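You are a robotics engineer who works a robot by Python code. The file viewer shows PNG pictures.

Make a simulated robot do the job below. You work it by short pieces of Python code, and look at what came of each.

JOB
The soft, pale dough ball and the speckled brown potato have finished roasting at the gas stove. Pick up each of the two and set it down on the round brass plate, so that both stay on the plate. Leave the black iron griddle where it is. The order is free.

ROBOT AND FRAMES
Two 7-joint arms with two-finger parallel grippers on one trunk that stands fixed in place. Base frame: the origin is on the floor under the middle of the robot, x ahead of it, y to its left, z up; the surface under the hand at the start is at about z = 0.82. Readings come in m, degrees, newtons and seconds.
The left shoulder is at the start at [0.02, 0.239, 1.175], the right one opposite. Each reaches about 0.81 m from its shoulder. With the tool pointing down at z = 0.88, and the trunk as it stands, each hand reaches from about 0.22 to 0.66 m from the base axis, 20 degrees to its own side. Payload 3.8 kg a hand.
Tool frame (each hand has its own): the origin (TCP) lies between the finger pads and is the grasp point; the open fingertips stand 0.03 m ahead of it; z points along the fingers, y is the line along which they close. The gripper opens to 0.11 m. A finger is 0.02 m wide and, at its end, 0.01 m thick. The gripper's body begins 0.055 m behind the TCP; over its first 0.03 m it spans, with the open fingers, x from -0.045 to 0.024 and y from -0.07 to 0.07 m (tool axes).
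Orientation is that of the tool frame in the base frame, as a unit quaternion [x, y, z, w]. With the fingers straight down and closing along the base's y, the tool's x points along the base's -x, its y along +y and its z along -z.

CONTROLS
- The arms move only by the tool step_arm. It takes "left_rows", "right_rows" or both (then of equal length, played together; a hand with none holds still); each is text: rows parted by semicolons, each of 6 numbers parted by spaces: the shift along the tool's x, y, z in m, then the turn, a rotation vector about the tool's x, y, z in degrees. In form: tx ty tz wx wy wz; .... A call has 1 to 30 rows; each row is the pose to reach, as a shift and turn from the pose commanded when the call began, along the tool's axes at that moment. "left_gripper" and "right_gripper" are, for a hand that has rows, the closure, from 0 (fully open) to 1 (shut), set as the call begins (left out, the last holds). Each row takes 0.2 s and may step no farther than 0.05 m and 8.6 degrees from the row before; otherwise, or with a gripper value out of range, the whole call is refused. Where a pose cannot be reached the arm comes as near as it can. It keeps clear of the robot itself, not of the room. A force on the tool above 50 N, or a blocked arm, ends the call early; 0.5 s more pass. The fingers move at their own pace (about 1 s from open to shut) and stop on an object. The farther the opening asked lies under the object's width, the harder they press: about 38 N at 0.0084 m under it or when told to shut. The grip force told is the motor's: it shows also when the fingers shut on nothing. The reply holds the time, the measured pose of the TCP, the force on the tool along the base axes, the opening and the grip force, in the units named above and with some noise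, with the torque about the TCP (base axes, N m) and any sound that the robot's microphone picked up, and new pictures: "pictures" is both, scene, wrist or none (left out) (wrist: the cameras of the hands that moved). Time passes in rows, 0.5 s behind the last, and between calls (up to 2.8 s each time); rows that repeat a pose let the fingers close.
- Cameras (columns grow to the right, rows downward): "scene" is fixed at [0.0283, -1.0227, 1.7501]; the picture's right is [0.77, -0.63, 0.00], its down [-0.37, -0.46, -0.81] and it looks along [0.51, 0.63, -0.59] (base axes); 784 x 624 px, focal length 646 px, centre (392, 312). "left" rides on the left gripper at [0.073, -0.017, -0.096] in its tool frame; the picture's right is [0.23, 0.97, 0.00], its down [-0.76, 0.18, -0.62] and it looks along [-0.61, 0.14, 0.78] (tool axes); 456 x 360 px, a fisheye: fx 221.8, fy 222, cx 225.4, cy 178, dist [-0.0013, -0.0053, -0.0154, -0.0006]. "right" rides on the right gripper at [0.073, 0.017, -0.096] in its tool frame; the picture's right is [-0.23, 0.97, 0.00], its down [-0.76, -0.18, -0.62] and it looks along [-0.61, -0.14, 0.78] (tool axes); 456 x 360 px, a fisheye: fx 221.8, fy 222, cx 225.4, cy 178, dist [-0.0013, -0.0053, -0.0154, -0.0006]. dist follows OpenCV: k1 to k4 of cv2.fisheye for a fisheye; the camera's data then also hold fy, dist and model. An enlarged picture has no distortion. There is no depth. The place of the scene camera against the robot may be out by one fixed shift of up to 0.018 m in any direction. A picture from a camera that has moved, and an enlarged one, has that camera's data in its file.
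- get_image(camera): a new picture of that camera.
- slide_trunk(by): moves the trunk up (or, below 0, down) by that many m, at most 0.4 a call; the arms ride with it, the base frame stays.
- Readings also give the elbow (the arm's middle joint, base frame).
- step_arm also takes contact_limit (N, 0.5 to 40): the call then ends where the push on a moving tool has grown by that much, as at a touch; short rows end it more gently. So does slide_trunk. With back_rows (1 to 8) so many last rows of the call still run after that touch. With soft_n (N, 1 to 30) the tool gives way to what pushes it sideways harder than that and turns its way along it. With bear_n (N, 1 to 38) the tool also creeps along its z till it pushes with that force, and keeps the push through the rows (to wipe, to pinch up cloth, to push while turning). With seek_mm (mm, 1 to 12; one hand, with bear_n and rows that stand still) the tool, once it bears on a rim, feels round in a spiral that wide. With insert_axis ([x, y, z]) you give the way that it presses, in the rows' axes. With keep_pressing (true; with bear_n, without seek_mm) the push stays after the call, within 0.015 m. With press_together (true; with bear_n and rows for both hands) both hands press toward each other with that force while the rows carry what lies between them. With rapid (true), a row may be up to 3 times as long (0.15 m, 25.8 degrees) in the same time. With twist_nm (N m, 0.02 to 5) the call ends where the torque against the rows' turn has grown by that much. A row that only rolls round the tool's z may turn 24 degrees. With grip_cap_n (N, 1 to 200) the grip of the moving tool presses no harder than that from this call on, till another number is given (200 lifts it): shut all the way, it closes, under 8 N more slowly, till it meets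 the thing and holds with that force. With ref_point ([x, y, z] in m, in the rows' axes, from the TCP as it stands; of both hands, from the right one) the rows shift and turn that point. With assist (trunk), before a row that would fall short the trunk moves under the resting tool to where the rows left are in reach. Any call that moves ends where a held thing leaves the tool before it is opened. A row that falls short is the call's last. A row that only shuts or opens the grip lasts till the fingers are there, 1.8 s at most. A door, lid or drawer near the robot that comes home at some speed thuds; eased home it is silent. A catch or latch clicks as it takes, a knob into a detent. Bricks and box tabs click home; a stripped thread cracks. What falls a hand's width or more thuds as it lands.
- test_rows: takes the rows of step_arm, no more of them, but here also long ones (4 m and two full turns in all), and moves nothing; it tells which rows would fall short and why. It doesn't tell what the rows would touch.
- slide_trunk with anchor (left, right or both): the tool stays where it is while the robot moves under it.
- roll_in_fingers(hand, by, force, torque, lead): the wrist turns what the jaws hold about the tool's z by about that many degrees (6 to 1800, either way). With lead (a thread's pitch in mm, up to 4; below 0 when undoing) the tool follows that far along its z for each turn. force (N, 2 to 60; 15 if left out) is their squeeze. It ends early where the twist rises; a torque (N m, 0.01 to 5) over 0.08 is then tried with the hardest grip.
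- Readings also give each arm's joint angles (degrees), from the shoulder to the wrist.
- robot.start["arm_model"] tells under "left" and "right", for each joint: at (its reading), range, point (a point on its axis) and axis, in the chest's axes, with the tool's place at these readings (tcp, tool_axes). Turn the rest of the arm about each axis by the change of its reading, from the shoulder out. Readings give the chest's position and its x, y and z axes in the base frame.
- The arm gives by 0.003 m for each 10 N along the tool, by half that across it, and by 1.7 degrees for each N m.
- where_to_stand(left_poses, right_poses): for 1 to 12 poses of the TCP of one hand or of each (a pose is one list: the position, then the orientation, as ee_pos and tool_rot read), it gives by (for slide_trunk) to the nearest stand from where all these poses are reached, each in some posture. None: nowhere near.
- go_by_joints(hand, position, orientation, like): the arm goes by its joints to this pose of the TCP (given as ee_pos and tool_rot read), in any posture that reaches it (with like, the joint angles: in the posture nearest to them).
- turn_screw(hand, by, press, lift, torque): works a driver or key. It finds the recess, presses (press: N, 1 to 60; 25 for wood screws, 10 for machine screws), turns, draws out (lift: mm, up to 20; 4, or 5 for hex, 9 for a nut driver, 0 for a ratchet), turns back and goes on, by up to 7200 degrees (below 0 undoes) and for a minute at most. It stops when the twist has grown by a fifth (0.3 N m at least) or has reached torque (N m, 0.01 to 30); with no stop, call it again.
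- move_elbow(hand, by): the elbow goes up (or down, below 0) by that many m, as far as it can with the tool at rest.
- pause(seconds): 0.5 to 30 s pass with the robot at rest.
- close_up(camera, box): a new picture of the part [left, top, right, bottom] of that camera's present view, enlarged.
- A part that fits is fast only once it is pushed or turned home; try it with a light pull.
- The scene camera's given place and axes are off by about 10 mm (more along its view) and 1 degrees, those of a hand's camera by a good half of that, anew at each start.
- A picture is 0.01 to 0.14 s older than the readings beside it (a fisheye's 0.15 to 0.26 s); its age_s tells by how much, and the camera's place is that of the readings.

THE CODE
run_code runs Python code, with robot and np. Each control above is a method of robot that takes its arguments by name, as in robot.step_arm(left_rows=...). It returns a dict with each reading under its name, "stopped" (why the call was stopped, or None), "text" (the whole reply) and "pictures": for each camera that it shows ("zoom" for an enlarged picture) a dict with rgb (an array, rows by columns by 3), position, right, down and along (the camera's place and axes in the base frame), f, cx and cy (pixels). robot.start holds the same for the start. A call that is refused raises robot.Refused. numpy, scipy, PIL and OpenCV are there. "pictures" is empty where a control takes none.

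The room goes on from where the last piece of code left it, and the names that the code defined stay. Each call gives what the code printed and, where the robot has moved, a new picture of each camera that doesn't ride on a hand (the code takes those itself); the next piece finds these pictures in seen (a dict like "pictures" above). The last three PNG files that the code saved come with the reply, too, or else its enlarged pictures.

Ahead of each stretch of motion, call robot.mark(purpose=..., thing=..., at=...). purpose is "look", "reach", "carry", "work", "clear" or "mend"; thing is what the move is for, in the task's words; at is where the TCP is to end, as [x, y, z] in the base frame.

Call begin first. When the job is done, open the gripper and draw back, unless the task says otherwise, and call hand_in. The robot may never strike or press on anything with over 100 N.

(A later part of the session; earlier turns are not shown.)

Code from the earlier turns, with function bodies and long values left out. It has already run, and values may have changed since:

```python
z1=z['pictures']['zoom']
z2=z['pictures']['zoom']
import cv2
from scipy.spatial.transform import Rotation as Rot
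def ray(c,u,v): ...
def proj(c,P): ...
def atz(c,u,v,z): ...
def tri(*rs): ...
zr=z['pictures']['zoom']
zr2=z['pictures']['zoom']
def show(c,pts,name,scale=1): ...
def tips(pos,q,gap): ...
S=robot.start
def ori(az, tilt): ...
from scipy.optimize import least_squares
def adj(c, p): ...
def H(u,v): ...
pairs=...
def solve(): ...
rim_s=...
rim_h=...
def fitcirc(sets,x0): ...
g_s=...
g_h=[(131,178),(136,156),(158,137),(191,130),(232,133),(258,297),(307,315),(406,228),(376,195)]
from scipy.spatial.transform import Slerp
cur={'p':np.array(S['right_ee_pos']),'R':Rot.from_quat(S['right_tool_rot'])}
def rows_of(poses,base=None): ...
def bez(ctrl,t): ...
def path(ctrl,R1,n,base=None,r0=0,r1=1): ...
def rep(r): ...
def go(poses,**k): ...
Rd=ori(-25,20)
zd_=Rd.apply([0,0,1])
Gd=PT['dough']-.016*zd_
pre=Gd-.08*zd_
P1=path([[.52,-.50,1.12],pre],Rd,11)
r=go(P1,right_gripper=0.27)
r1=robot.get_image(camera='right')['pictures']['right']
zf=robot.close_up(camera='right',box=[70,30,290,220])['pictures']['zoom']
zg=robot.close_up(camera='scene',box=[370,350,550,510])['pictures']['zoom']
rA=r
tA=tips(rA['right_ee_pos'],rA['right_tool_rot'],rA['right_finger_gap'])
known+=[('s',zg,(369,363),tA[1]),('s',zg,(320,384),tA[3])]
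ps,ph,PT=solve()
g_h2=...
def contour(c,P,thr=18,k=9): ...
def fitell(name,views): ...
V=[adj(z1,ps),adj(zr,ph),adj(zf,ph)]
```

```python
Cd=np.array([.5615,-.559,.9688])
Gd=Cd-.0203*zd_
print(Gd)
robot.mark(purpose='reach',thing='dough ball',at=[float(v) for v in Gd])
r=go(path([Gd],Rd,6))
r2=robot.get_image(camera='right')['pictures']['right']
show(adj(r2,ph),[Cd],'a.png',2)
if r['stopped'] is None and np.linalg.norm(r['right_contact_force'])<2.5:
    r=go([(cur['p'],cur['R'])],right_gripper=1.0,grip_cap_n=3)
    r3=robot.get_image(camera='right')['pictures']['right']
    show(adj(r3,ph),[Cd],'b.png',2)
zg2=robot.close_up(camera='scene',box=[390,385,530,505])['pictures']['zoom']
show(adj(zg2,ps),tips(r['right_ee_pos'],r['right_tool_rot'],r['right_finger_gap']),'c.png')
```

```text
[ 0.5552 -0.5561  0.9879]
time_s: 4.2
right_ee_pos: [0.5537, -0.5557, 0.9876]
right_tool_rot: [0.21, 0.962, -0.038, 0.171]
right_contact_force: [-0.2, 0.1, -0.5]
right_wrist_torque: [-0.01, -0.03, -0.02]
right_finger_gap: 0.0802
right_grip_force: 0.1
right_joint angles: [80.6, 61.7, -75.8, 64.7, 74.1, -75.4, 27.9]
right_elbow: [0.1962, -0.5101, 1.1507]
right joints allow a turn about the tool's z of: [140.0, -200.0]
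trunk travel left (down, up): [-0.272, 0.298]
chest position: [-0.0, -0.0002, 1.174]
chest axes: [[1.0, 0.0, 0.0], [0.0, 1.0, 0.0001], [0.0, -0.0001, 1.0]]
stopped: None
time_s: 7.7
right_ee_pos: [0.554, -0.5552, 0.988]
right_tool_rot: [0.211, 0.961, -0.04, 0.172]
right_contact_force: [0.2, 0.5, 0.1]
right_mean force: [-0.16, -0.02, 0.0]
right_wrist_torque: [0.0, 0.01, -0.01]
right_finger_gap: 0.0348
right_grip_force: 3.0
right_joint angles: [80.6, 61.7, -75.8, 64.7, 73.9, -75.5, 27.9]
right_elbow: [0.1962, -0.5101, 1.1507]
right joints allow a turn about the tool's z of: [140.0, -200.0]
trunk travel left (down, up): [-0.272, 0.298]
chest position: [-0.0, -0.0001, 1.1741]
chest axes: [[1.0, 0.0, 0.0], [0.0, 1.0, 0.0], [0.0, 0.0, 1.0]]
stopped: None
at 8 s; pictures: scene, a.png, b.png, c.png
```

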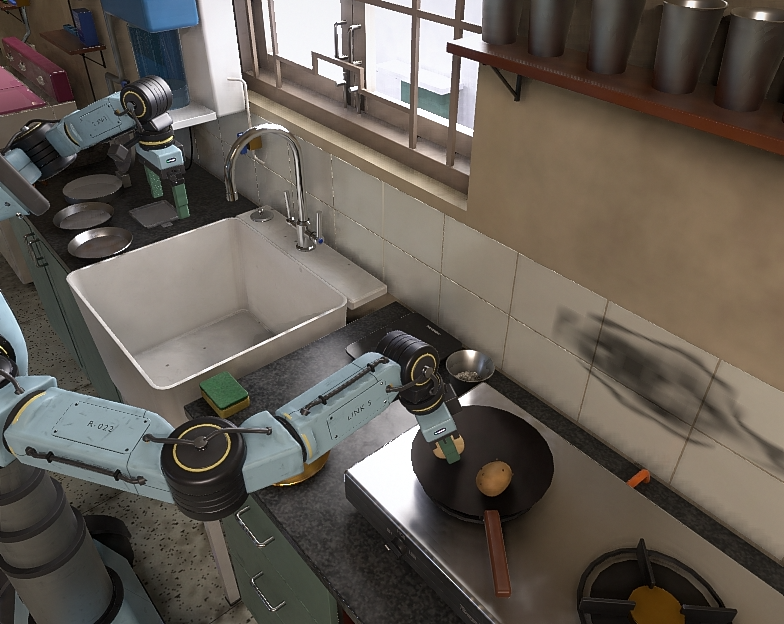

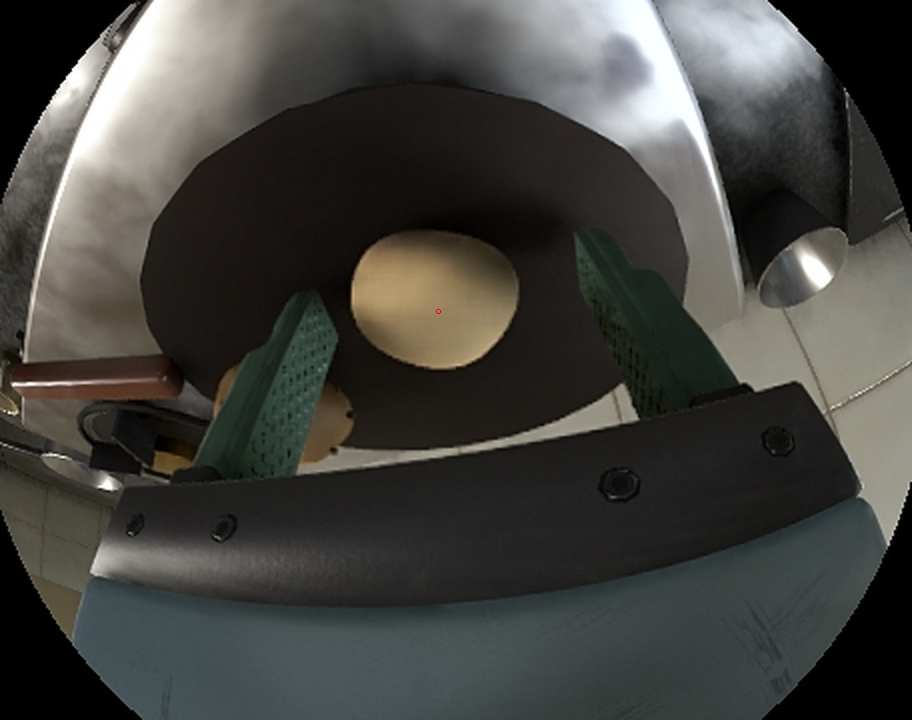

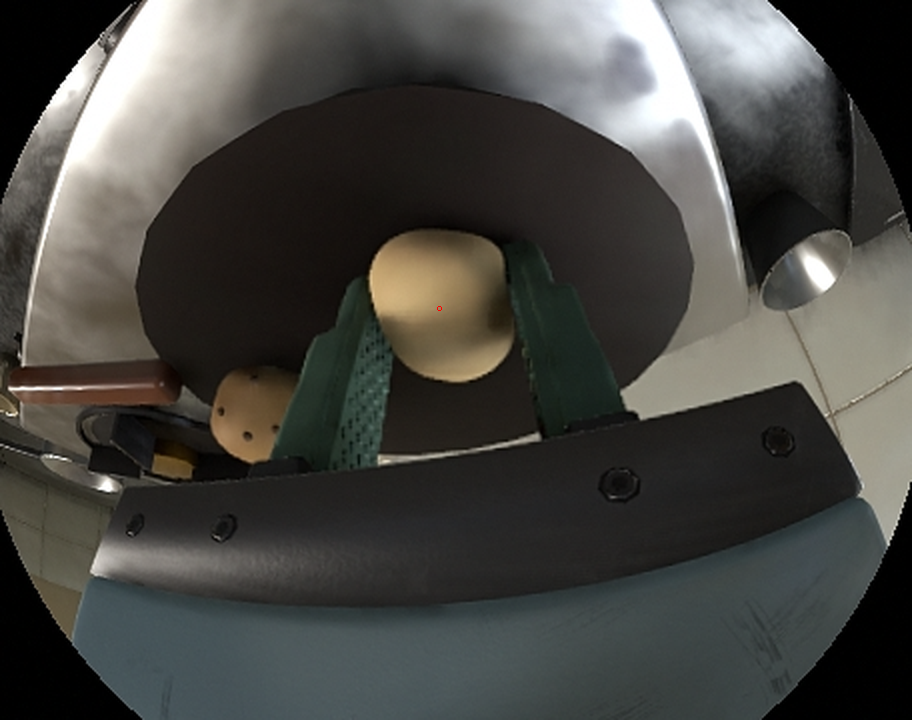

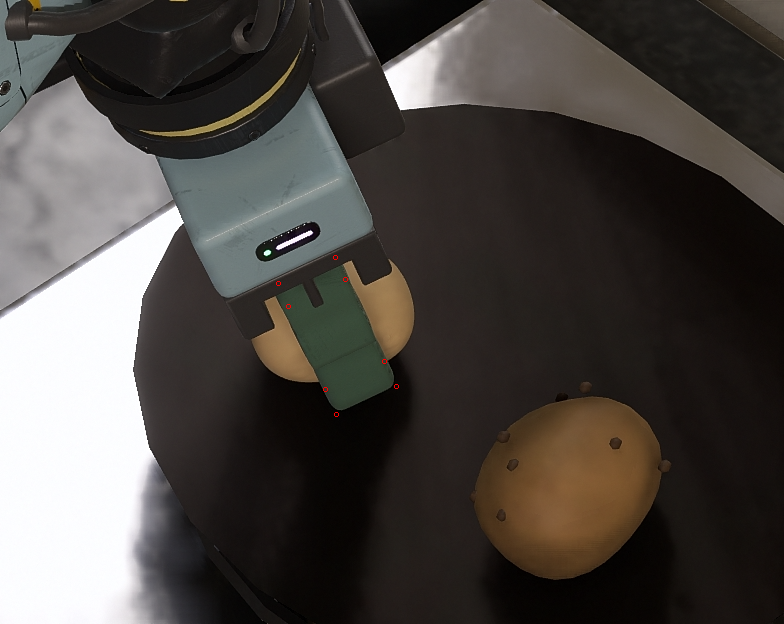

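```python
PC=np.array([.417,-.283])
Dd=np.r_[PC+[.032,.012]-.0203*zd_[:2],.859]
robot.mark(purpose='carry',thing='dough ball',at=[float(v) for v in Dd])
r=go(path([cur['p']+[0,0,.03],cur['p']+[-.006,.012,.045]],Rd,5),right_gripper=0.695,grip_cap_n=3)
r4=robot.get_image(camera='right')['pictures']['right']
show(adj(r4,ph),[Cd],'a.png',2)
zg3=robot.close_up(camera='scene',box=[380,365,540,525])['pictures']['zoom']
show(adj(zg3,ps),[],'c.png')
P2=path([[.51,-.45,1.06],[Dd[0],Dd[1],1.04],Dd+[0,0,.035]],Rd,14)
print(robot.test_rows(right_rows=rows_of(P2+[(Dd,Rd)]))['text'])
for p,_ in P2: print(p)
```

```text
resynced
time_s: 9.3
right_ee_pos: [0.5502, -0.5441, 1.032]
right_tool_rot: [0.211, 0.962, -0.038, 0.17]
right_contact_force: [0.0, 0.9, 0.4]
right_wrist_torque: [-0.06, 0.02, 0.01]
right_finger_gap: 0.0322
right_grip_force: 1.2
right_joint angles: [87.0, 62.7, -77.9, 68.2, 75.2, -80.9, 29.8]
right_elbow: [0.1952, -0.5128, 1.1725]
right joints allow a turn about the tool's z of: [140.0, -200.0]
trunk travel left (down, up): [-0.27, 0.3]
chest position: [0.0015, 0.0012, 1.1744]
chest axes: [[1.0, 0.0, -0.0001], [0.0, 1.0, 0.0], [0.0001, 0.0, 1.0]]
stopped in row 5 (right hand): the held thing left the tool; the commanded pose is now the measured one
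stopped: stopped in row 5 (right hand): the held thing left the tool; the commanded pose is now the measured one
every row is in reach
[ 0.5484 -0.5399  1.0332]
[ 0.5432 -0.5274  1.0363]
[ 0.5348 -0.507   1.0399]
[ 0.5237 -0.4795  1.0424]
[ 0.5106 -0.4464  1.0423]
[ 0.4963 -0.4096  1.0382]
[ 0.4817 -0.3716  1.0285]
[ 0.468  -0.3356  1.0123]
[ 0.4567 -0.3055  0.9892]
[ 0.4488 -0.2845  0.9617]
[ 0.4447 -0.2734  0.9345]
[ 0.4431 -0.2691  0.9126]
[ 0.4427 -0.2681  0.8987]
[ 0.4427 -0.2681  0.894 ]
at 9 s; pictures: scene, a.png, c.png
```

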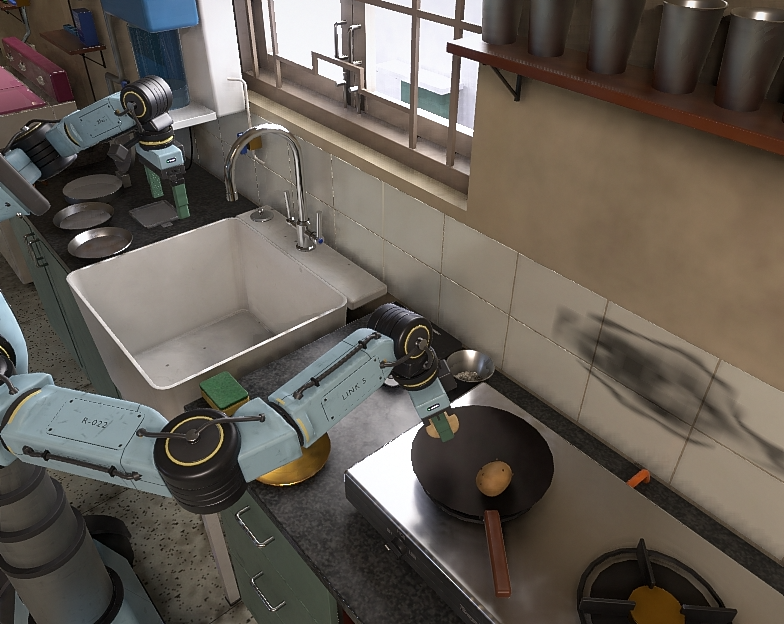

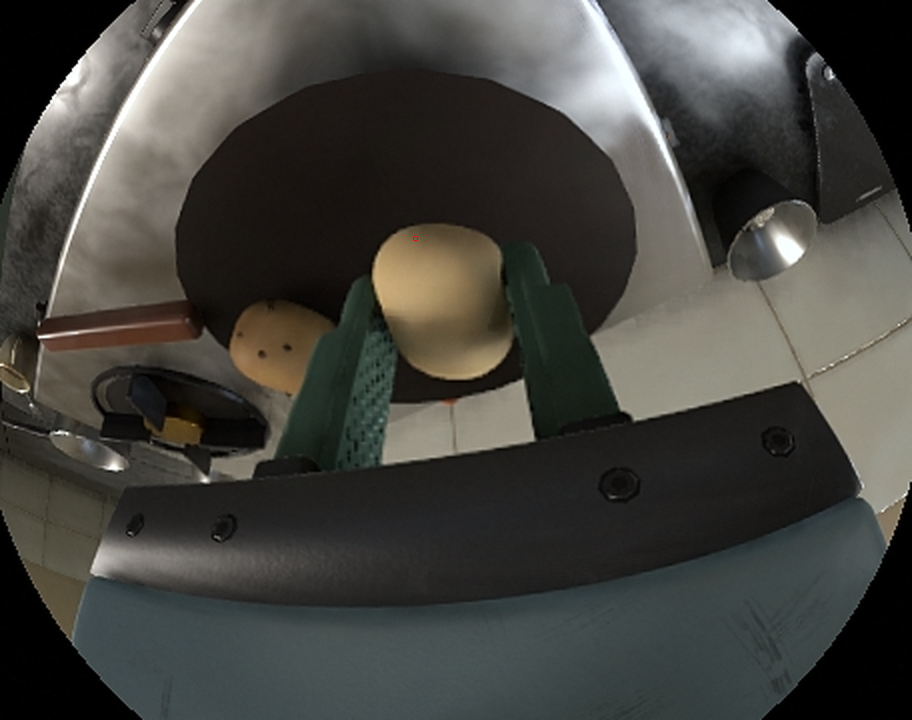

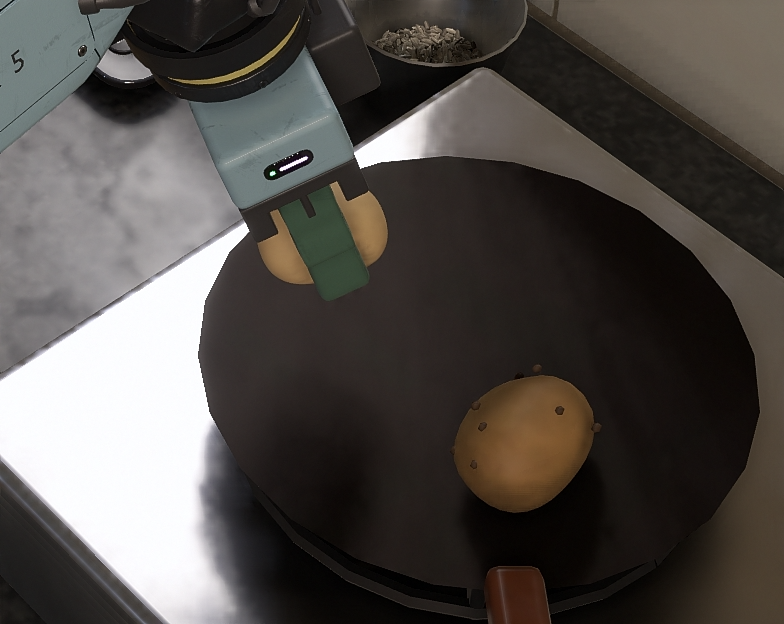

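```python
robot.mark(purpose='carry',thing='dough ball',at=[float(v) for v in Dd])
r=go(P2,right_gripper=0.76,grip_cap_n=2)
rB=r
r5=robot.get_image(camera='right')['pictures']['right']
show(adj(r5,ph),[np.r_[PC+.0845*np.array([np.cos(a),np.sin(a)]),.832] for a in np.arange(0,6.28,.3)]+[np.r_[PC,.823]],'a.png',2)
zg4=robot.close_up(camera='scene',box=[200,360,380,520])['pictures']['zoom']
show(adj(zg4,ps),tips(r['right_ee_pos'],r['right_tool_rot'],r['right_finger_gap']),'c.png')
```

```text
resynced
time_s: 12.9
right_ee_pos: [0.4405, -0.2681, 0.8965]
right_tool_rot: [0.214, 0.961, -0.038, 0.169]
right_contact_force: [0.1, -0.3, -1.6]
right_wrist_torque: [0.02, 0.03, 0.03]
right_finger_gap: 0.0256
right_grip_force: 4.0
right_joint angles: [72.3, 55.3, -86.9, 116.7, 55.7, -83.7, 89.0]
right_elbow: [0.2172, -0.4866, 1.1097]
right joints allow a turn about the tool's z of: [90.0, -280.0]
trunk travel left (down, up): [-0.27, 0.3]
chest position: [-0.0009, 0.0001, 1.1717]
chest axes: [[1.0, 0.0, 0.0], [0.0, 1.0, 0.0], [0.0, 0.0, 1.0]]
stopped: None
at 13 s; pictures: scene, a.png, c.png
```

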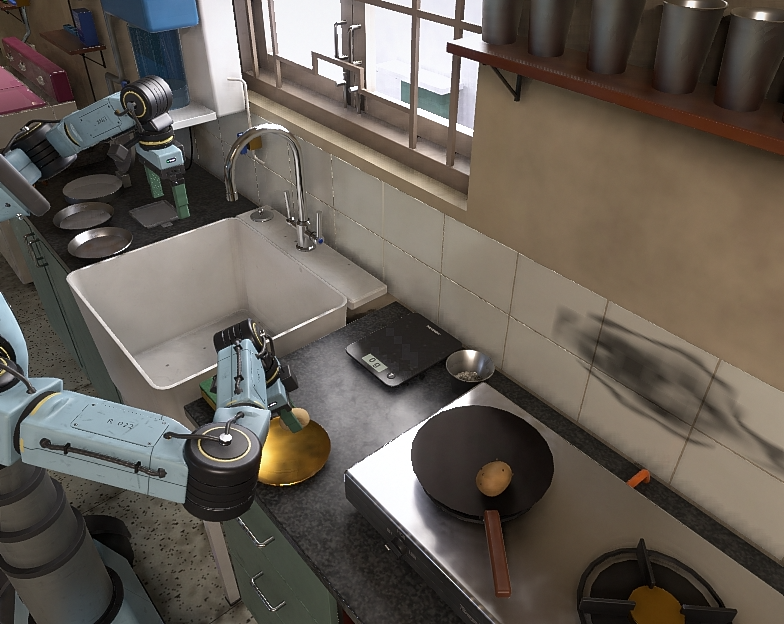

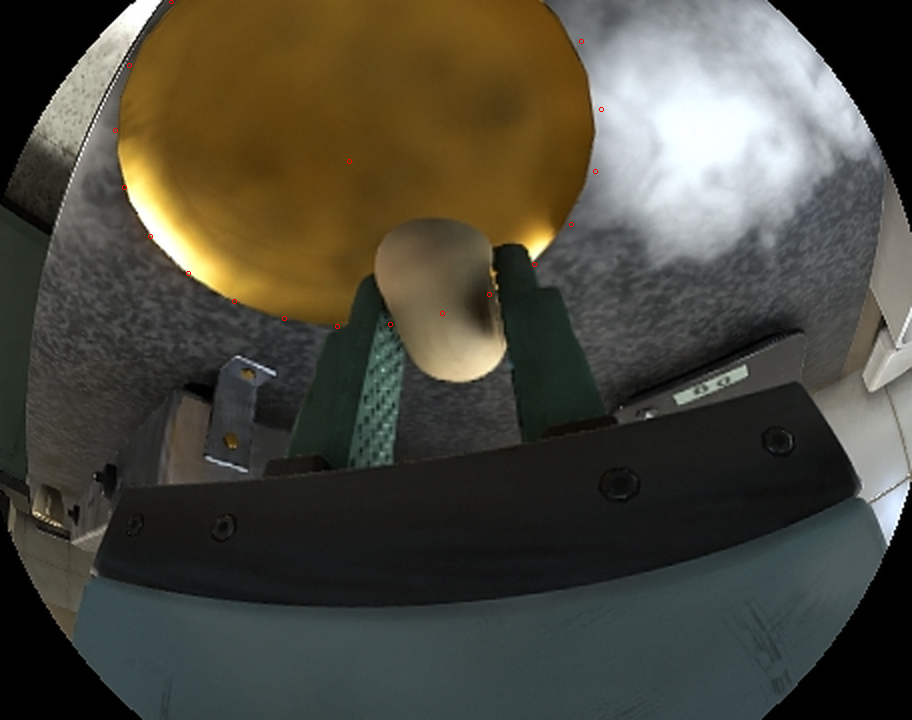

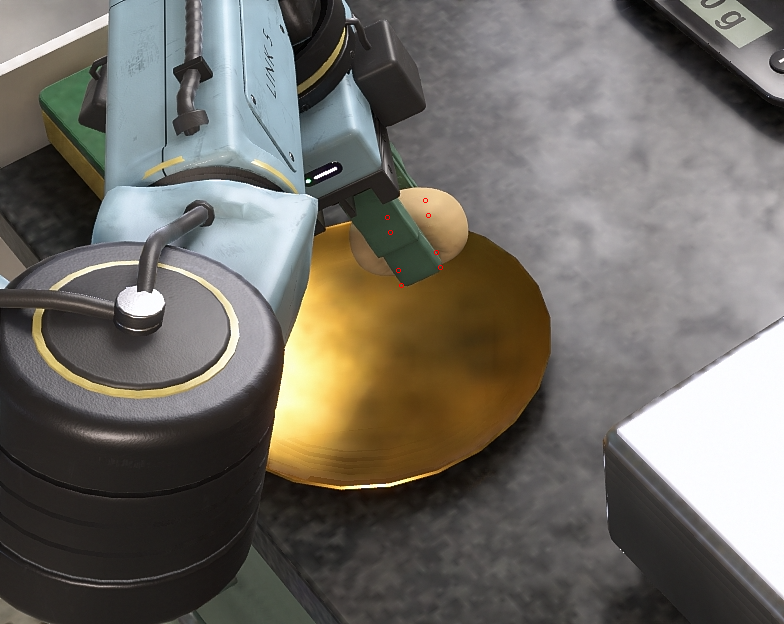

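```python
tB=tips(rB['right_ee_pos'],rB['right_tool_rot'],rB['right_finger_gap'])
known+=[('s',zg4,(443,269),tB[1]),('s',zg4,(403,288),tB[3])]
pairs['d1'].append(('h',r5,H(747,364)));pairs['d2'].append(('h',r5,H(748,377)))
pairs['d3'].append(('h',r5,H(680,406)));pairs['d4'].append(('h',r5,H(672,394)))
pairs['bolt1']=[('h',zr2,(87,323)),('h',r5,H(248,374))]
pairs['bolt2']=[('h',zr2,(45,336)),('h',r5,H(231,441))]
pairs['dough'].append(('h',r2,H(435,298)))
ps,ph,PT=solve()
rim5=[H(*p) for p in [(118,140),(122,85),(140,38),(128,192),(153,237),(190,274),(236,301),(285,318),(594,130),(589,180),(568,222),(589,80),(570,32)]]
print('plate',fitcirc([(adj(z2,ps),rim_s),(adj(zr2,ph),rim_h),(adj(r5,ph),rim5)],[.4,-.27,.84,.08]))
g4=[H(*p) for p in [(176,232),(188,185),(222,140),(280,103),(345,78),(415,70),(487,75),(553,101),(603,141),(631,186),(636,235),(627,277)]]
g2=[H(*p) for p in [(141,277),(160,213),(203,160),(270,116),(345,91),(420,84),(520,99),(590,130),(640,170),(676,217),(688,270),(400,448)]]
print('griddle',fitcirc([(adj(z1,ps),g_s),(adj(zr,ph),g_h),(adj(zf,ph),g_h2),(adj(r4,ph),g4),(adj(r2,ph),g2)],[.58,-.58,.95,.11]))
V=[adj(z1,ps),adj(zr,ph),adj(zf,ph)]
ED=fitell('dough',V+[adj(r2,ph)]);EP=fitell('potato',V+[adj(r4,ph)])
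print(cur['p'],r5['position'],np.array(rB['right_ee_pos'])+Rot.from_quat(rB['right_tool_rot']).apply([.073,.017,-.096]))
```

```text
cost 20.56127923347833 scene [ 0.0099 -0.0038 -0.0074 -0.4964  1.126   0.4357] hand [0.0021 0.0013 0.0093 0.3409 0.162  0.2605]
T [ 0.6935 -0.2615  0.8372]
d1 [ 0.6808 -0.1763  0.8364]
d2 [ 0.7037 -0.1769  0.8376]
d3 [ 0.7037 -0.2369  0.8377]
d4 [ 0.6796 -0.2372  0.8361]
hex [ 0.8702 -0.2044  0.8351]
corner [ 0.9012 -0.0357  0.8111]
stove [ 0.7658 -0.4497  0.909 ]
dough [ 0.5603 -0.5588  0.9664]
potato [ 0.5678 -0.6505  0.9718]
bolt1 [ 0.4691 -0.4329  0.8238]
bolt2 [ 0.4689 -0.4437  0.8643]
plate (array([ 0.4159, -0.2837,  0.8315,  0.0843]), np.float64(0.0008546192297284662))
griddle (array([ 0.6002, -0.5979,  0.9513,  0.1157]), np.float64(0.002451861268514244))
dough [ 0.5607 -0.5591  0.9686  0.0257  0.0245  0.0161  9.4289] 0.0013024230748255945 [90, 48, 59, 57]
potato [ 0.5678 -0.6502  0.9732  0.0325  0.0239  0.0197  9.9637] 0.0014277708549669125 [105, 65, 38, 25]
[ 0.4405 -0.2681  0.8965] [ 0.3574 -0.2109  0.9599] [ 0.3559 -0.2096  0.9618]
at 13 s; pictures: none, as the robot has not moved
```

```python
def go(poses,**k):
    r=robot.step_arm(right_rows=rows_of(poses),**k)
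    if r['stopped']:
        cur['p']=np.array(r['right_ee_pos']);cur['R']=Rot.from_quat(r['right_tool_rot']);print('resynced')
    else: cur['p'],cur['R']=poses[-1]
    print('aim',poses[-1][0]);rep(r);return r
cur['p'],cur['R']=P2[-1]
Dd=np.array([.441,-.2685,.860])
robot.mark(purpose='carry',thing='dough ball',at=[float(v) for v in Dd])
r=go(path([Dd],Rd,6))
r6=robot.get_image(camera='right')['pictures']['right'];show(r6,[],'a.png',2)
if r['stopped'] is None:
    robot.mark(purpose='clear',thing='dough ball',at=[float(v) for v in Dd])
    r=go([(cur['p'],cur['R'])],right_gripper=0.35)
    r7=robot.get_image(camera='right')['pictures']['right'];show(r7,[],'b.png',2)
zg5=robot.close_up(camera='scene',box=[225,380,365,500])['pictures']['zoom'];show(zg5,[],'c.png')
```

```text
resynced
aim [ 0.441  -0.2685  0.86  ]
time_s: 13.5
right_ee_pos: [0.44, -0.2679, 0.8893]
right_tool_rot: [0.213, 0.962, -0.039, 0.168]
right_contact_force: [-0.7, 0.6, -0.7]
right_wrist_torque: [0.01, -0.01, -0.02]
right_finger_gap: 0.0256
right_grip_force: 2.9
right_joint angles: [71.7, 55.3, -87.1, 116.5, 55.1, -83.2, 89.1]
right_elbow: [0.2192, -0.4877, 1.1082]
right joints allow a turn about the tool's z of: [90.0, -280.0]
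trunk travel left (down, up): [-0.269, 0.301]
chest position: [-0.0009, -0.0, 1.1717]
chest axes: [[1.0, 0.0, 0.0], [0.0, 1.0, 0.0001], [0.0, -0.0001, 1.0]]
stopped in row 2 (right hand): the held thing left the tool; the commanded pose is now the measured one
stopped: stopped in row 2 (right hand): the held thing left the tool; the commanded pose is now the measured one
at 14 s; pictures: scene, a.png, c.png
```

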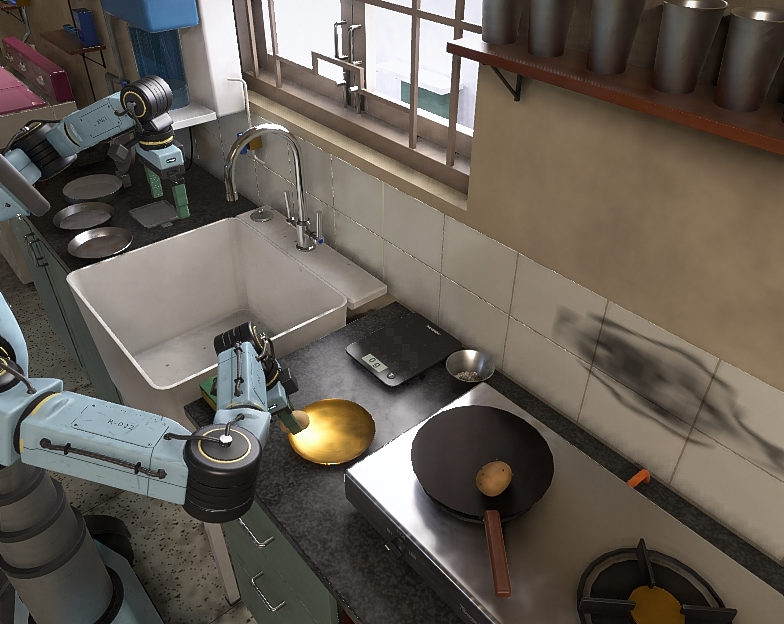

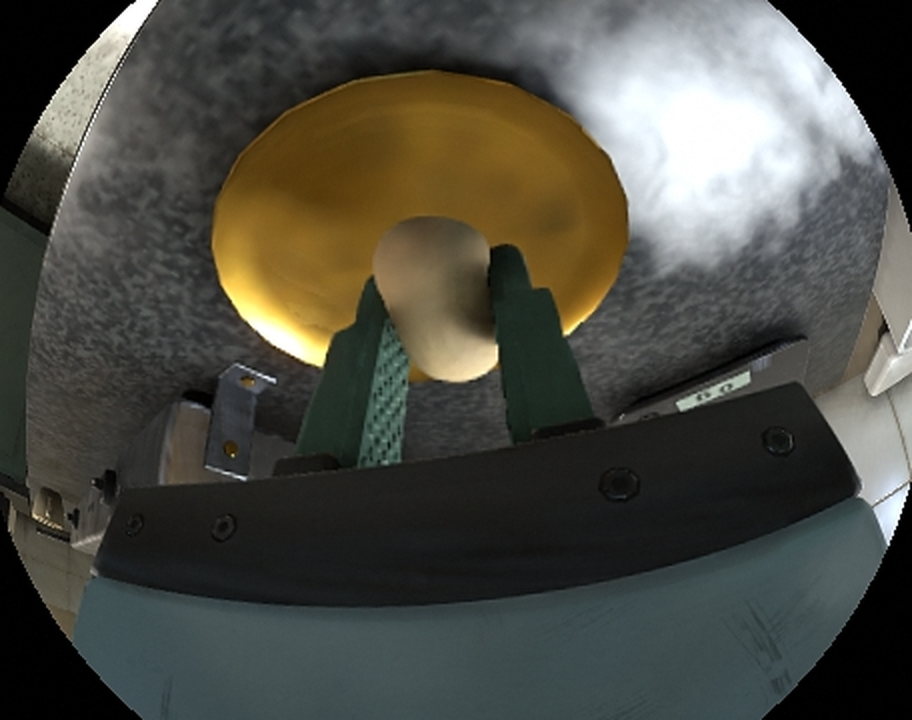

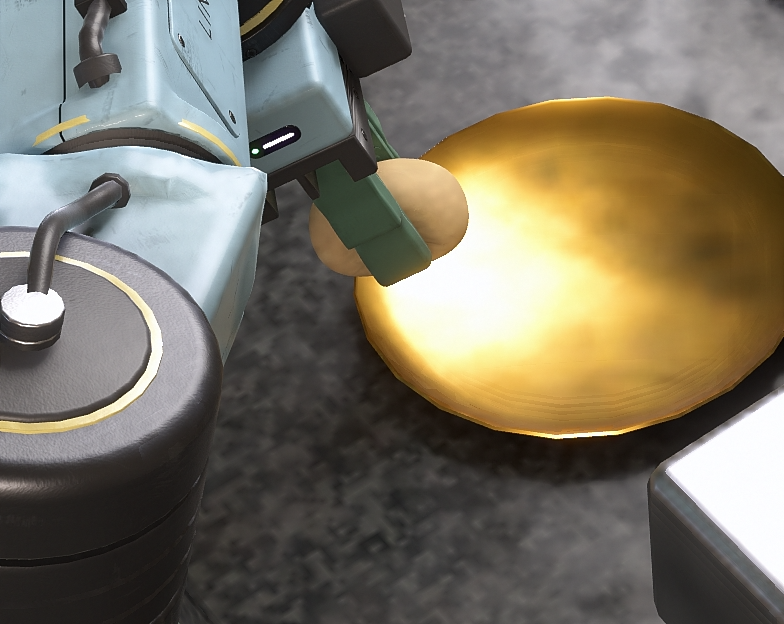

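```python
def plate_now(x0):
    zs=robot.close_up(camera='scene',box=[220,370,420,510])['pictures']['zoom']
    rh=robot.get_image(camera='right')['pictures']['right']
    return zs,rh
rim6=[H(*p) for p in [(212,240),(219,198),(241,153),(281,115),(355,78),(435,70),(515,86),(568,114),(607,153),(627,196),(629,238),(615,280),(590,315),(220,280),(243,318),(275,346),(310,364)]]
rim_s2=[(356,305),(365,340),(397,378),(441,409),(497,430),(560,438),(625,432),(690,413),(745,380),(445,137),(490,115),(545,101),(605,97),(667,103),(723,120),(770,146)]
PL,e=fitcirc([(adj(zg5,ps),rim_s2),(adj(r6,ph),rim6)],[.5,-.29,.83,.084]);print(PL,e)
zs,rh=plate_now(PL)
ring=lambda PL:[np.r_[PL[:2]+PL[3]*np.array([np.cos(a),np.sin(a)]),PL[2]] for a in np.arange(0,6.28,.3)]+[np.r_[PL[:2],.823]]
show(adj(zs,ps),ring(PL),'a.png');show(adj(rh,ph),ring(PL),'b.png',2)
print(robot.get_image(camera='scene')['text'])
```

```text
[ 0.4889 -0.2969  0.8356  0.0886] 0.013745527762042867
taken
at 14 s; pictures: a.png, b.png
```

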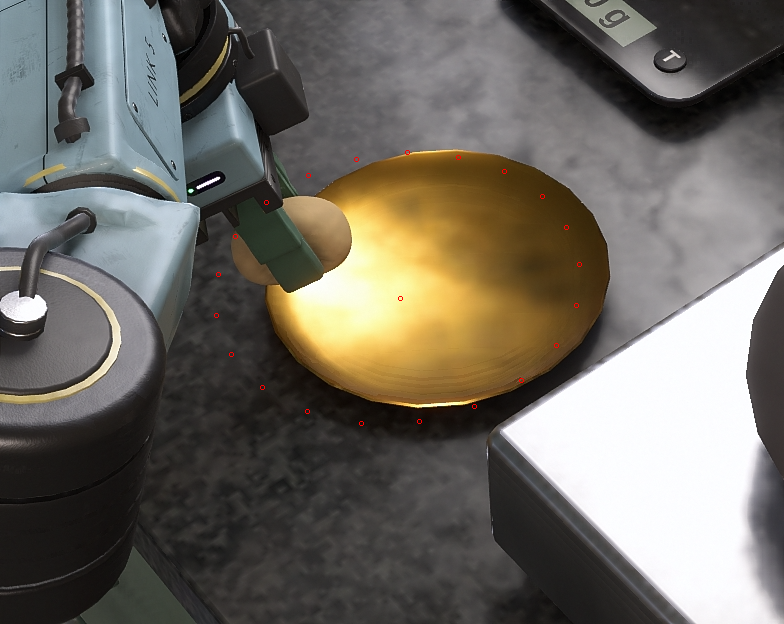

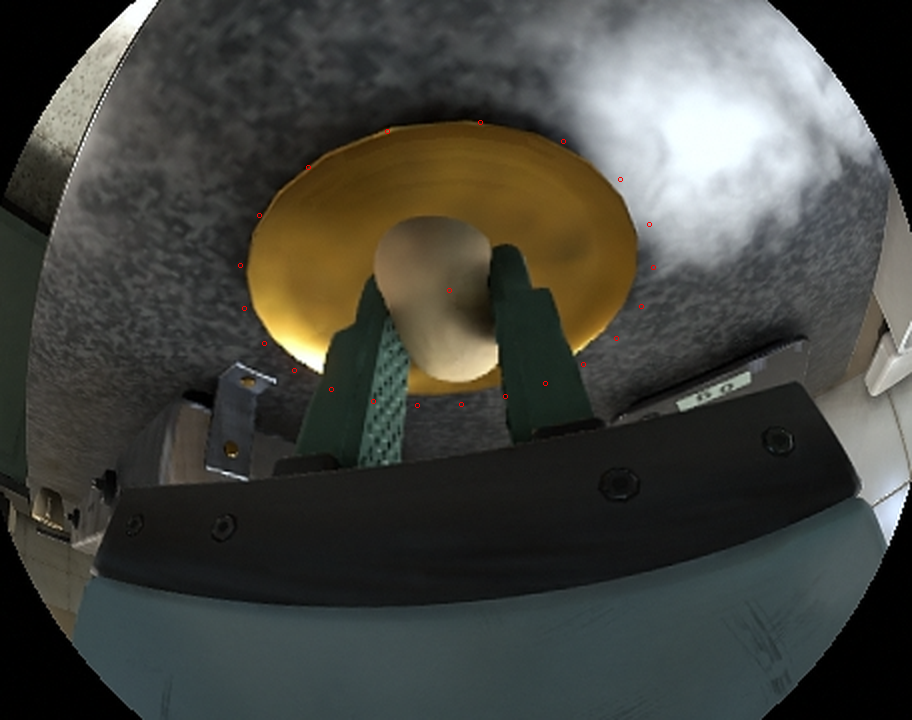

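```python
def fitxy(c,pts,z=.8315):
    Q=np.array([atz(c,*uv,z)[:2] for uv in pts])
    s=least_squares(lambda x:np.linalg.norm(Q-x[:2],axis=1)-x[2],[.5,-.3,.084]);return s.x,np.std(s.fun)
rim7=[H(*p) for p in [(247,268),(253,235),(277,196),(320,160),(388,130),(470,121),(540,135),(590,163),(625,200),(638,240),(632,280),(612,315),(254,305),(272,335),(300,362),(440,395)]]
rim_s3=[(267,295),(277,335),(305,368),(350,394),(415,406),(475,402),(530,383),(575,352),(603,310),(609,260),(594,215),(565,184),(515,160),(455,150),(400,153),(355,169)]
print('r6',fitxy(adj(r6,ph),rim6));print('zg5',fitxy(adj(zg5,ps),rim_s2));print('rh',fitxy(adj(rh,ph),rim7));print('zs',fitxy(adj(zs,ps),rim_s3))
PL,e=fitcirc([(adj(zs,ps),rim_s3),(adj(rh,ph),rim7)],[.5,-.29,.83,.084]);print(PL,e)
zs2,rh2=plate_now(PL)
show(adj(zs2,ps),ring(PL),'a.png');show(adj(rh2,ph),ring(PL),'b.png',2)
print(rh2['position']-cur['R'].apply([.073,.017,-.096]),cur['p'])
print('handle',[atz(adj(z1,ps),*uv,.968) for uv in[(412,522),(466,522)]], tri(ray(adj(z1,ps),412,523),ray(adj(zf,ph),*H(345,607))),tri(ray(adj(z1,ps),466,523),ray(adj(zf,ph),*H(360,638))))
```

```text
r6 (array([ 0.4665, -0.294 ,  0.0839]), np.float64(0.0005035537949947542))
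zg5 (array([ 0.5104, -0.3012,  0.0857]), np.float64(0.0008908702853158439))
rh (array([ 0.4854, -0.297 ,  0.0837]), np.float64(0.0007542247026778136))
zs (array([ 0.5096, -0.3011,  0.0851]), np.float64(0.0006027900152407014))
[ 0.5008 -0.2989  0.829   0.0882] 0.007775380859868116
[ 0.4412 -0.2695  0.8894] [ 0.44   -0.2679  0.8893]
handle [array([ 0.5157, -0.6796,  0.968 ]), array([ 0.5301, -0.6918,  0.968 ])] (array([ 0.5205, -0.6773,  0.9624]), [np.float64(0.0014305379231206816), np.float64(0.0014305379231209215)]) (array([ 0.5336, -0.6897,  0.9627]), [np.float64(0.0003928628052585553), np.float64(0.00039286280525846896)])
at 14 s; pictures: a.png, b.png
```

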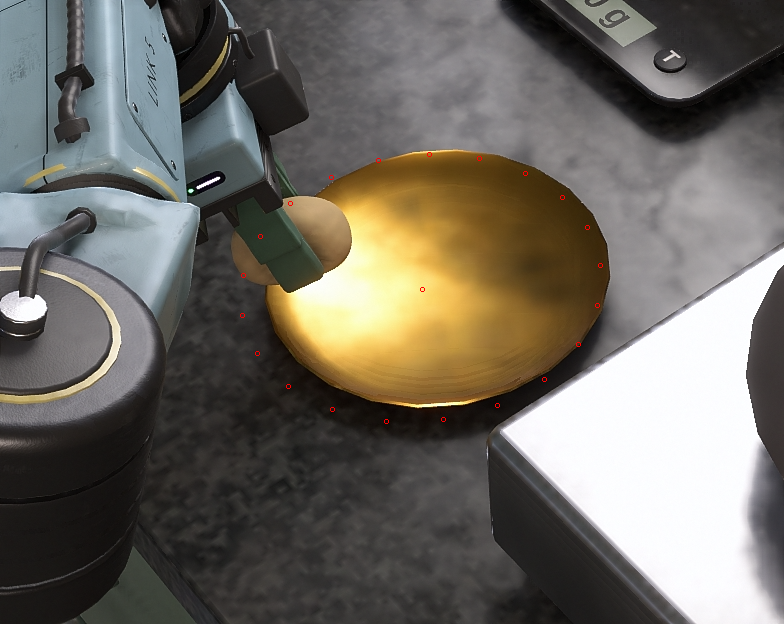

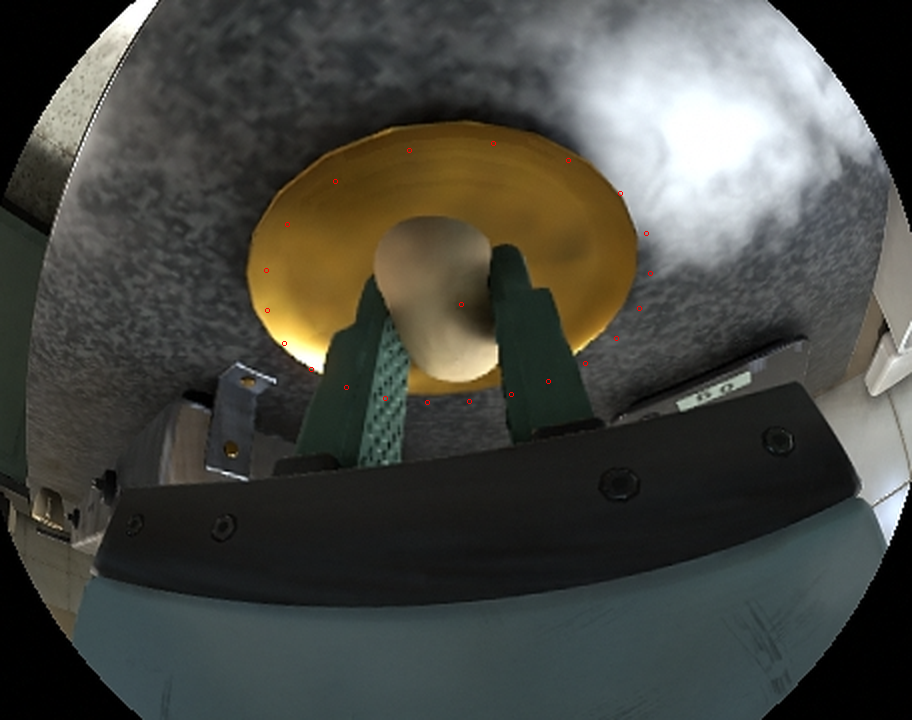

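```python
robot.mark(purpose='look',thing='round brass plate',at=[float(v) for v in cur['p']])
r=robot.pause(seconds=0.5);rep(r)
zs2,rh2=plate_now(PL)
PL=np.array([.51,-.301,.8315,.0845])
show(adj(zs2,ps),ring(PL),'a.png');show(adj(rh2,ph),ring(PL),'b.png',2)
```

```text
time_s: 14.4
right_ee_pos: [0.44, -0.2678, 0.8891]
right_tool_rot: [0.213, 0.961, -0.039, 0.169]
right_contact_force: [-1.1, -0.2, -0.8]
right_mean force: [0.18, 0.16, -0.03]
right_wrist_torque: [-0.01, -0.01, 0.01]
right_finger_gap: 0.0252
right_grip_force: 2.3
right_joint angles: [71.6, 55.3, -87.1, 116.6, 55.1, -83.1, 89.1]
right_elbow: [0.2192, -0.4877, 1.1082]
trunk travel left (down, up): [-0.269, 0.301]
chest position: [-0.0009, 0.0001, 1.1717]
chest axes: [[1.0, 0.0, 0.0], [0.0, 1.0, 0.0], [0.0, 0.0, 1.0]]
stopped: None
at 14 s; pictures: scene, a.png, b.png
```

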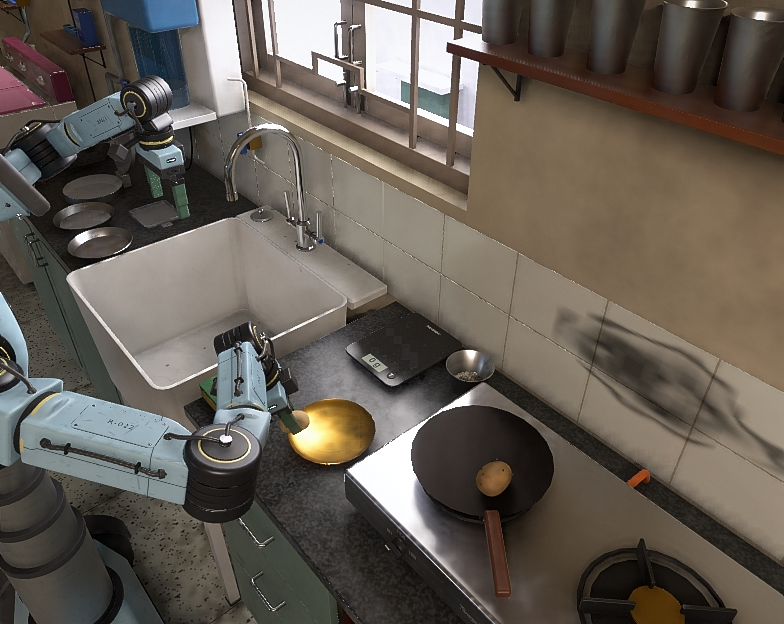

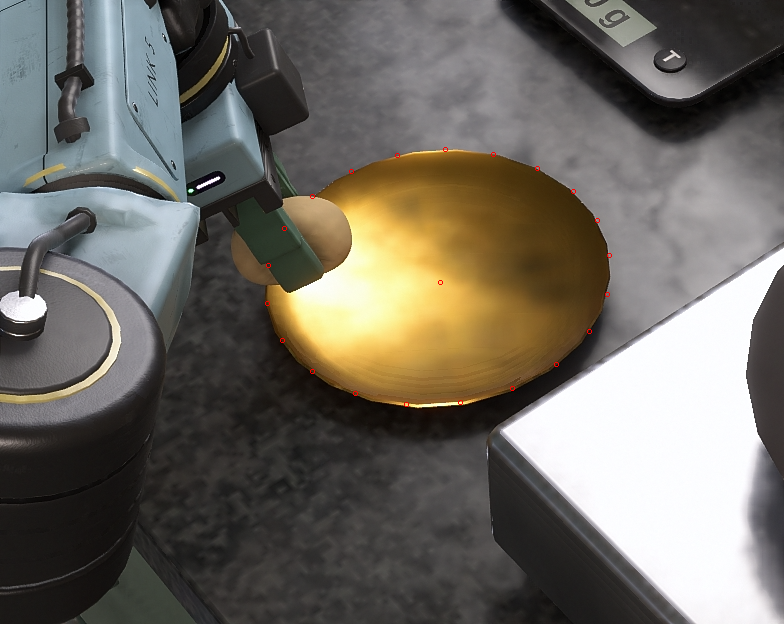

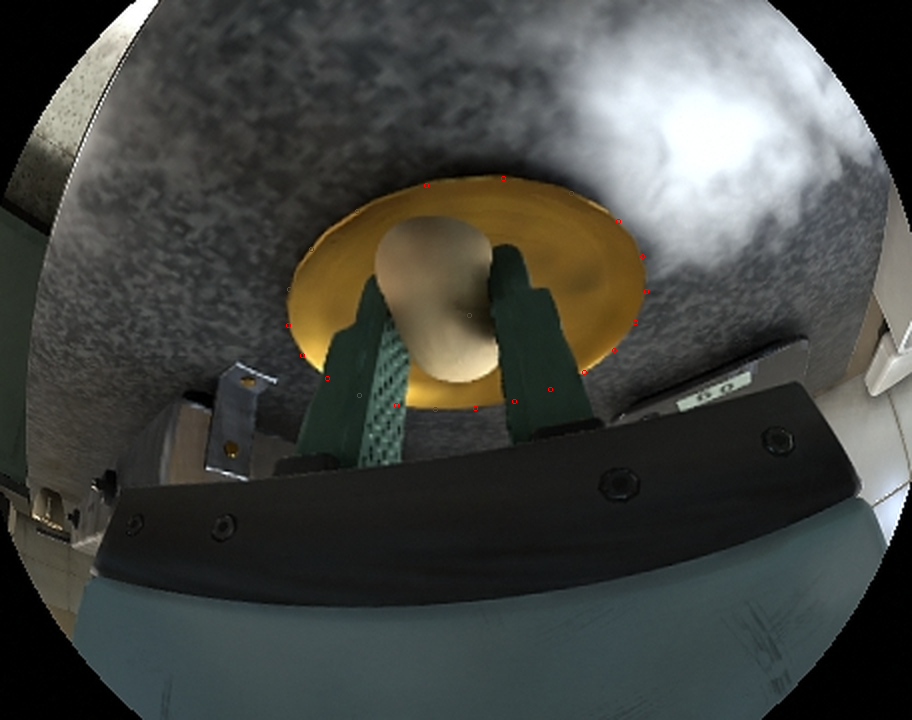

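```python
PC=np.array([.5095,-.301])
Dd=np.r_[PC+[.032,.012]-.0203*zd_[:2],.860]
robot.mark(purpose='carry',thing='dough ball',at=[float(v) for v in Dd])
r=go(path([[Dd[0]-.01,Dd[1],.895],[Dd[0],Dd[1],.89],Dd],Rd,9))
r6=robot.get_image(camera='right')['pictures']['right'];show(adj(r6,ph),ring(PL),'a.png',2)
zg5=robot.close_up(camera='scene',box=[265,370,405,490])['pictures']['zoom'];show(adj(zg5,ps),ring(PL),'c.png')
```

```text
aim [ 0.5352 -0.2861  0.86  ]
time_s: 16.7
right_ee_pos: [0.535, -0.2868, 0.8626]
right_tool_rot: [0.213, 0.961, -0.039, 0.169]
right_contact_force: [-0.5, 0.6, 1.1]
right_wrist_torque: [-0.01, 0.0, 0.01]
right_finger_gap: 0.0252
right_grip_force: 1.9
right_joint angles: [71.8, 45.8, -87.1, 91.2, 57.4, -74.5, 75.6]
right_elbow: [0.2526, -0.4483, 1.0961]
right joints allow a turn about the tool's z of: [170.0, -260.0]
trunk travel left (down, up): [-0.269, 0.301]
chest position: [-0.001, 0.0001, 1.1717]
chest axes: [[1.0, 0.0, 0.0001], [0.0, 1.0, 0.0], [-0.0001, 0.0, 1.0]]
stopped: None
at 17 s; pictures: scene, a.png, c.png
```

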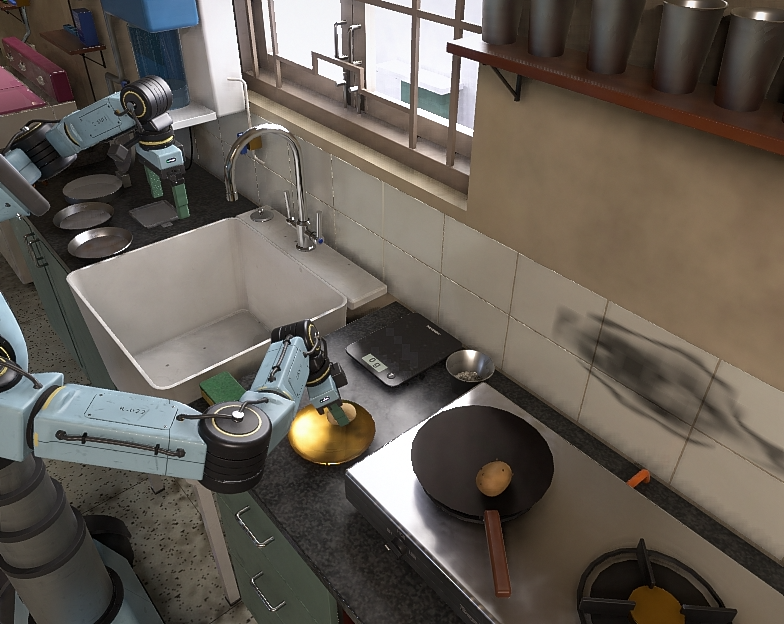

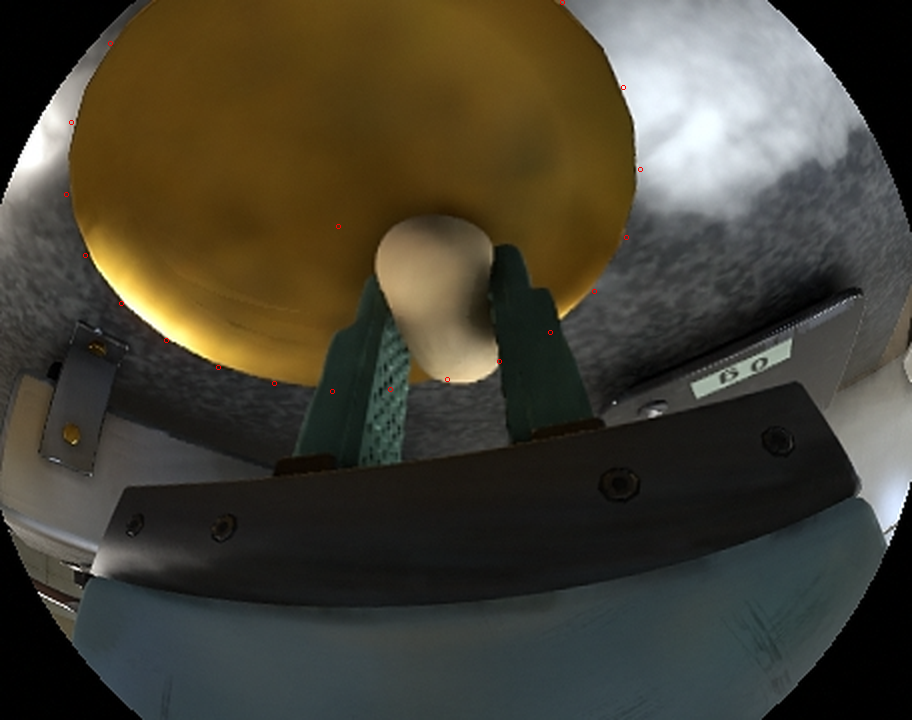

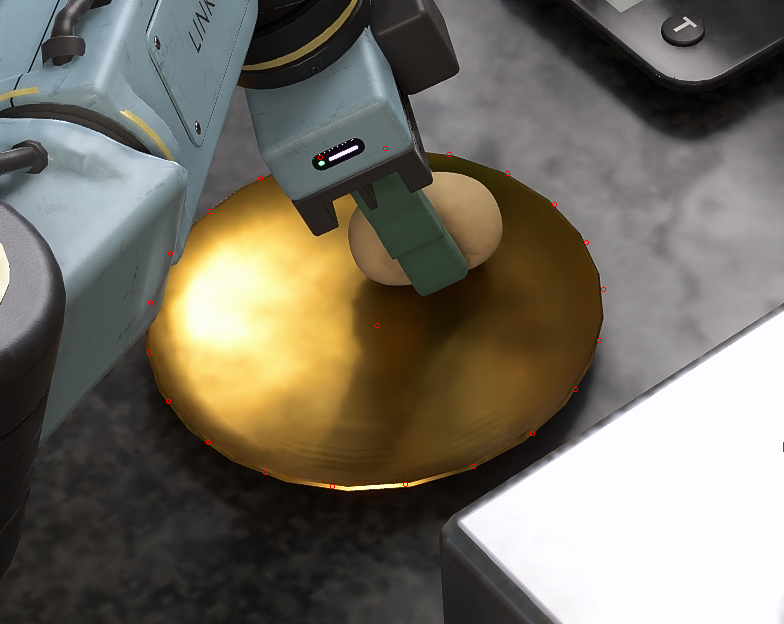

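```python
Dd2=Dd-[0,0,.003]
robot.mark(purpose='carry',thing='dough ball',at=[float(v) for v in Dd2])
r=go([(Dd2,Rd)])
robot.mark(purpose='clear',thing='dough ball',at=[float(v) for v in Dd2])
r=go([(cur['p'],cur['R'])],right_gripper=0.40)
r7=robot.get_image(camera='right')['pictures']['right'];show(r7,[],'b.png',2)
zg5=robot.close_up(camera='scene',box=[265,370,405,490])['pictures']['zoom'];show(zg5,[],'c.png')
```

```text
aim [ 0.5352 -0.2861  0.857 ]
time_s: 17.1
right_ee_pos: [0.5365, -0.2854, 0.8586]
right_tool_rot: [0.213, 0.961, -0.039, 0.169]
right_contact_force: [0.7, -0.7, 2.0]
right_wrist_torque: [-0.04, 0.0, -0.02]
right_finger_gap: 0.0252
right_grip_force: 1.6
right_joint angles: [71.6, 45.6, -87.1, 91.0, 57.2, -74.2, 75.6]
right_elbow: [0.2538, -0.4497, 1.0949]
right joints allow a turn about the tool's z of: [170.0, -260.0]
trunk travel left (down, up): [-0.269, 0.301]
chest position: [-0.0011, 0.0002, 1.1717]
chest axes: [[1.0, 0.0, 0.0002], [0.0, 1.0, -0.0001], [-0.0002, 0.0001, 1.0]]
stopped: None
aim [ 0.5352 -0.2861  0.857 ]
time_s: 17.9
right_ee_pos: [0.5367, -0.286, 0.858]
right_tool_rot: [0.213, 0.961, -0.039, 0.169]
right_contact_force: [0.6, 0.3, 0.3]
right_mean force: [-0.17, -0.32, 0.63]
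right_wrist_torque: [0.0, 0.0, 0.0]
right_finger_gap: 0.066
right_grip_force: 0.0
right_joint angles: [71.5, 45.6, -87.1, 90.8, 57.2, -74.2, 75.5]
right_elbow: [0.2538, -0.4497, 1.0949]
right joints allow a turn about the tool's z of: [170.0, -260.0]
trunk travel left (down, up): [-0.269, 0.301]
chest position: [-0.0009, 0.0001, 1.1717]
chest axes: [[1.0, 0.0, 0.0], [0.0, 1.0, 0.0], [0.0, 0.0, 1.0]]
stopped: None
at 18 s; pictures: scene, b.png, c.png
```

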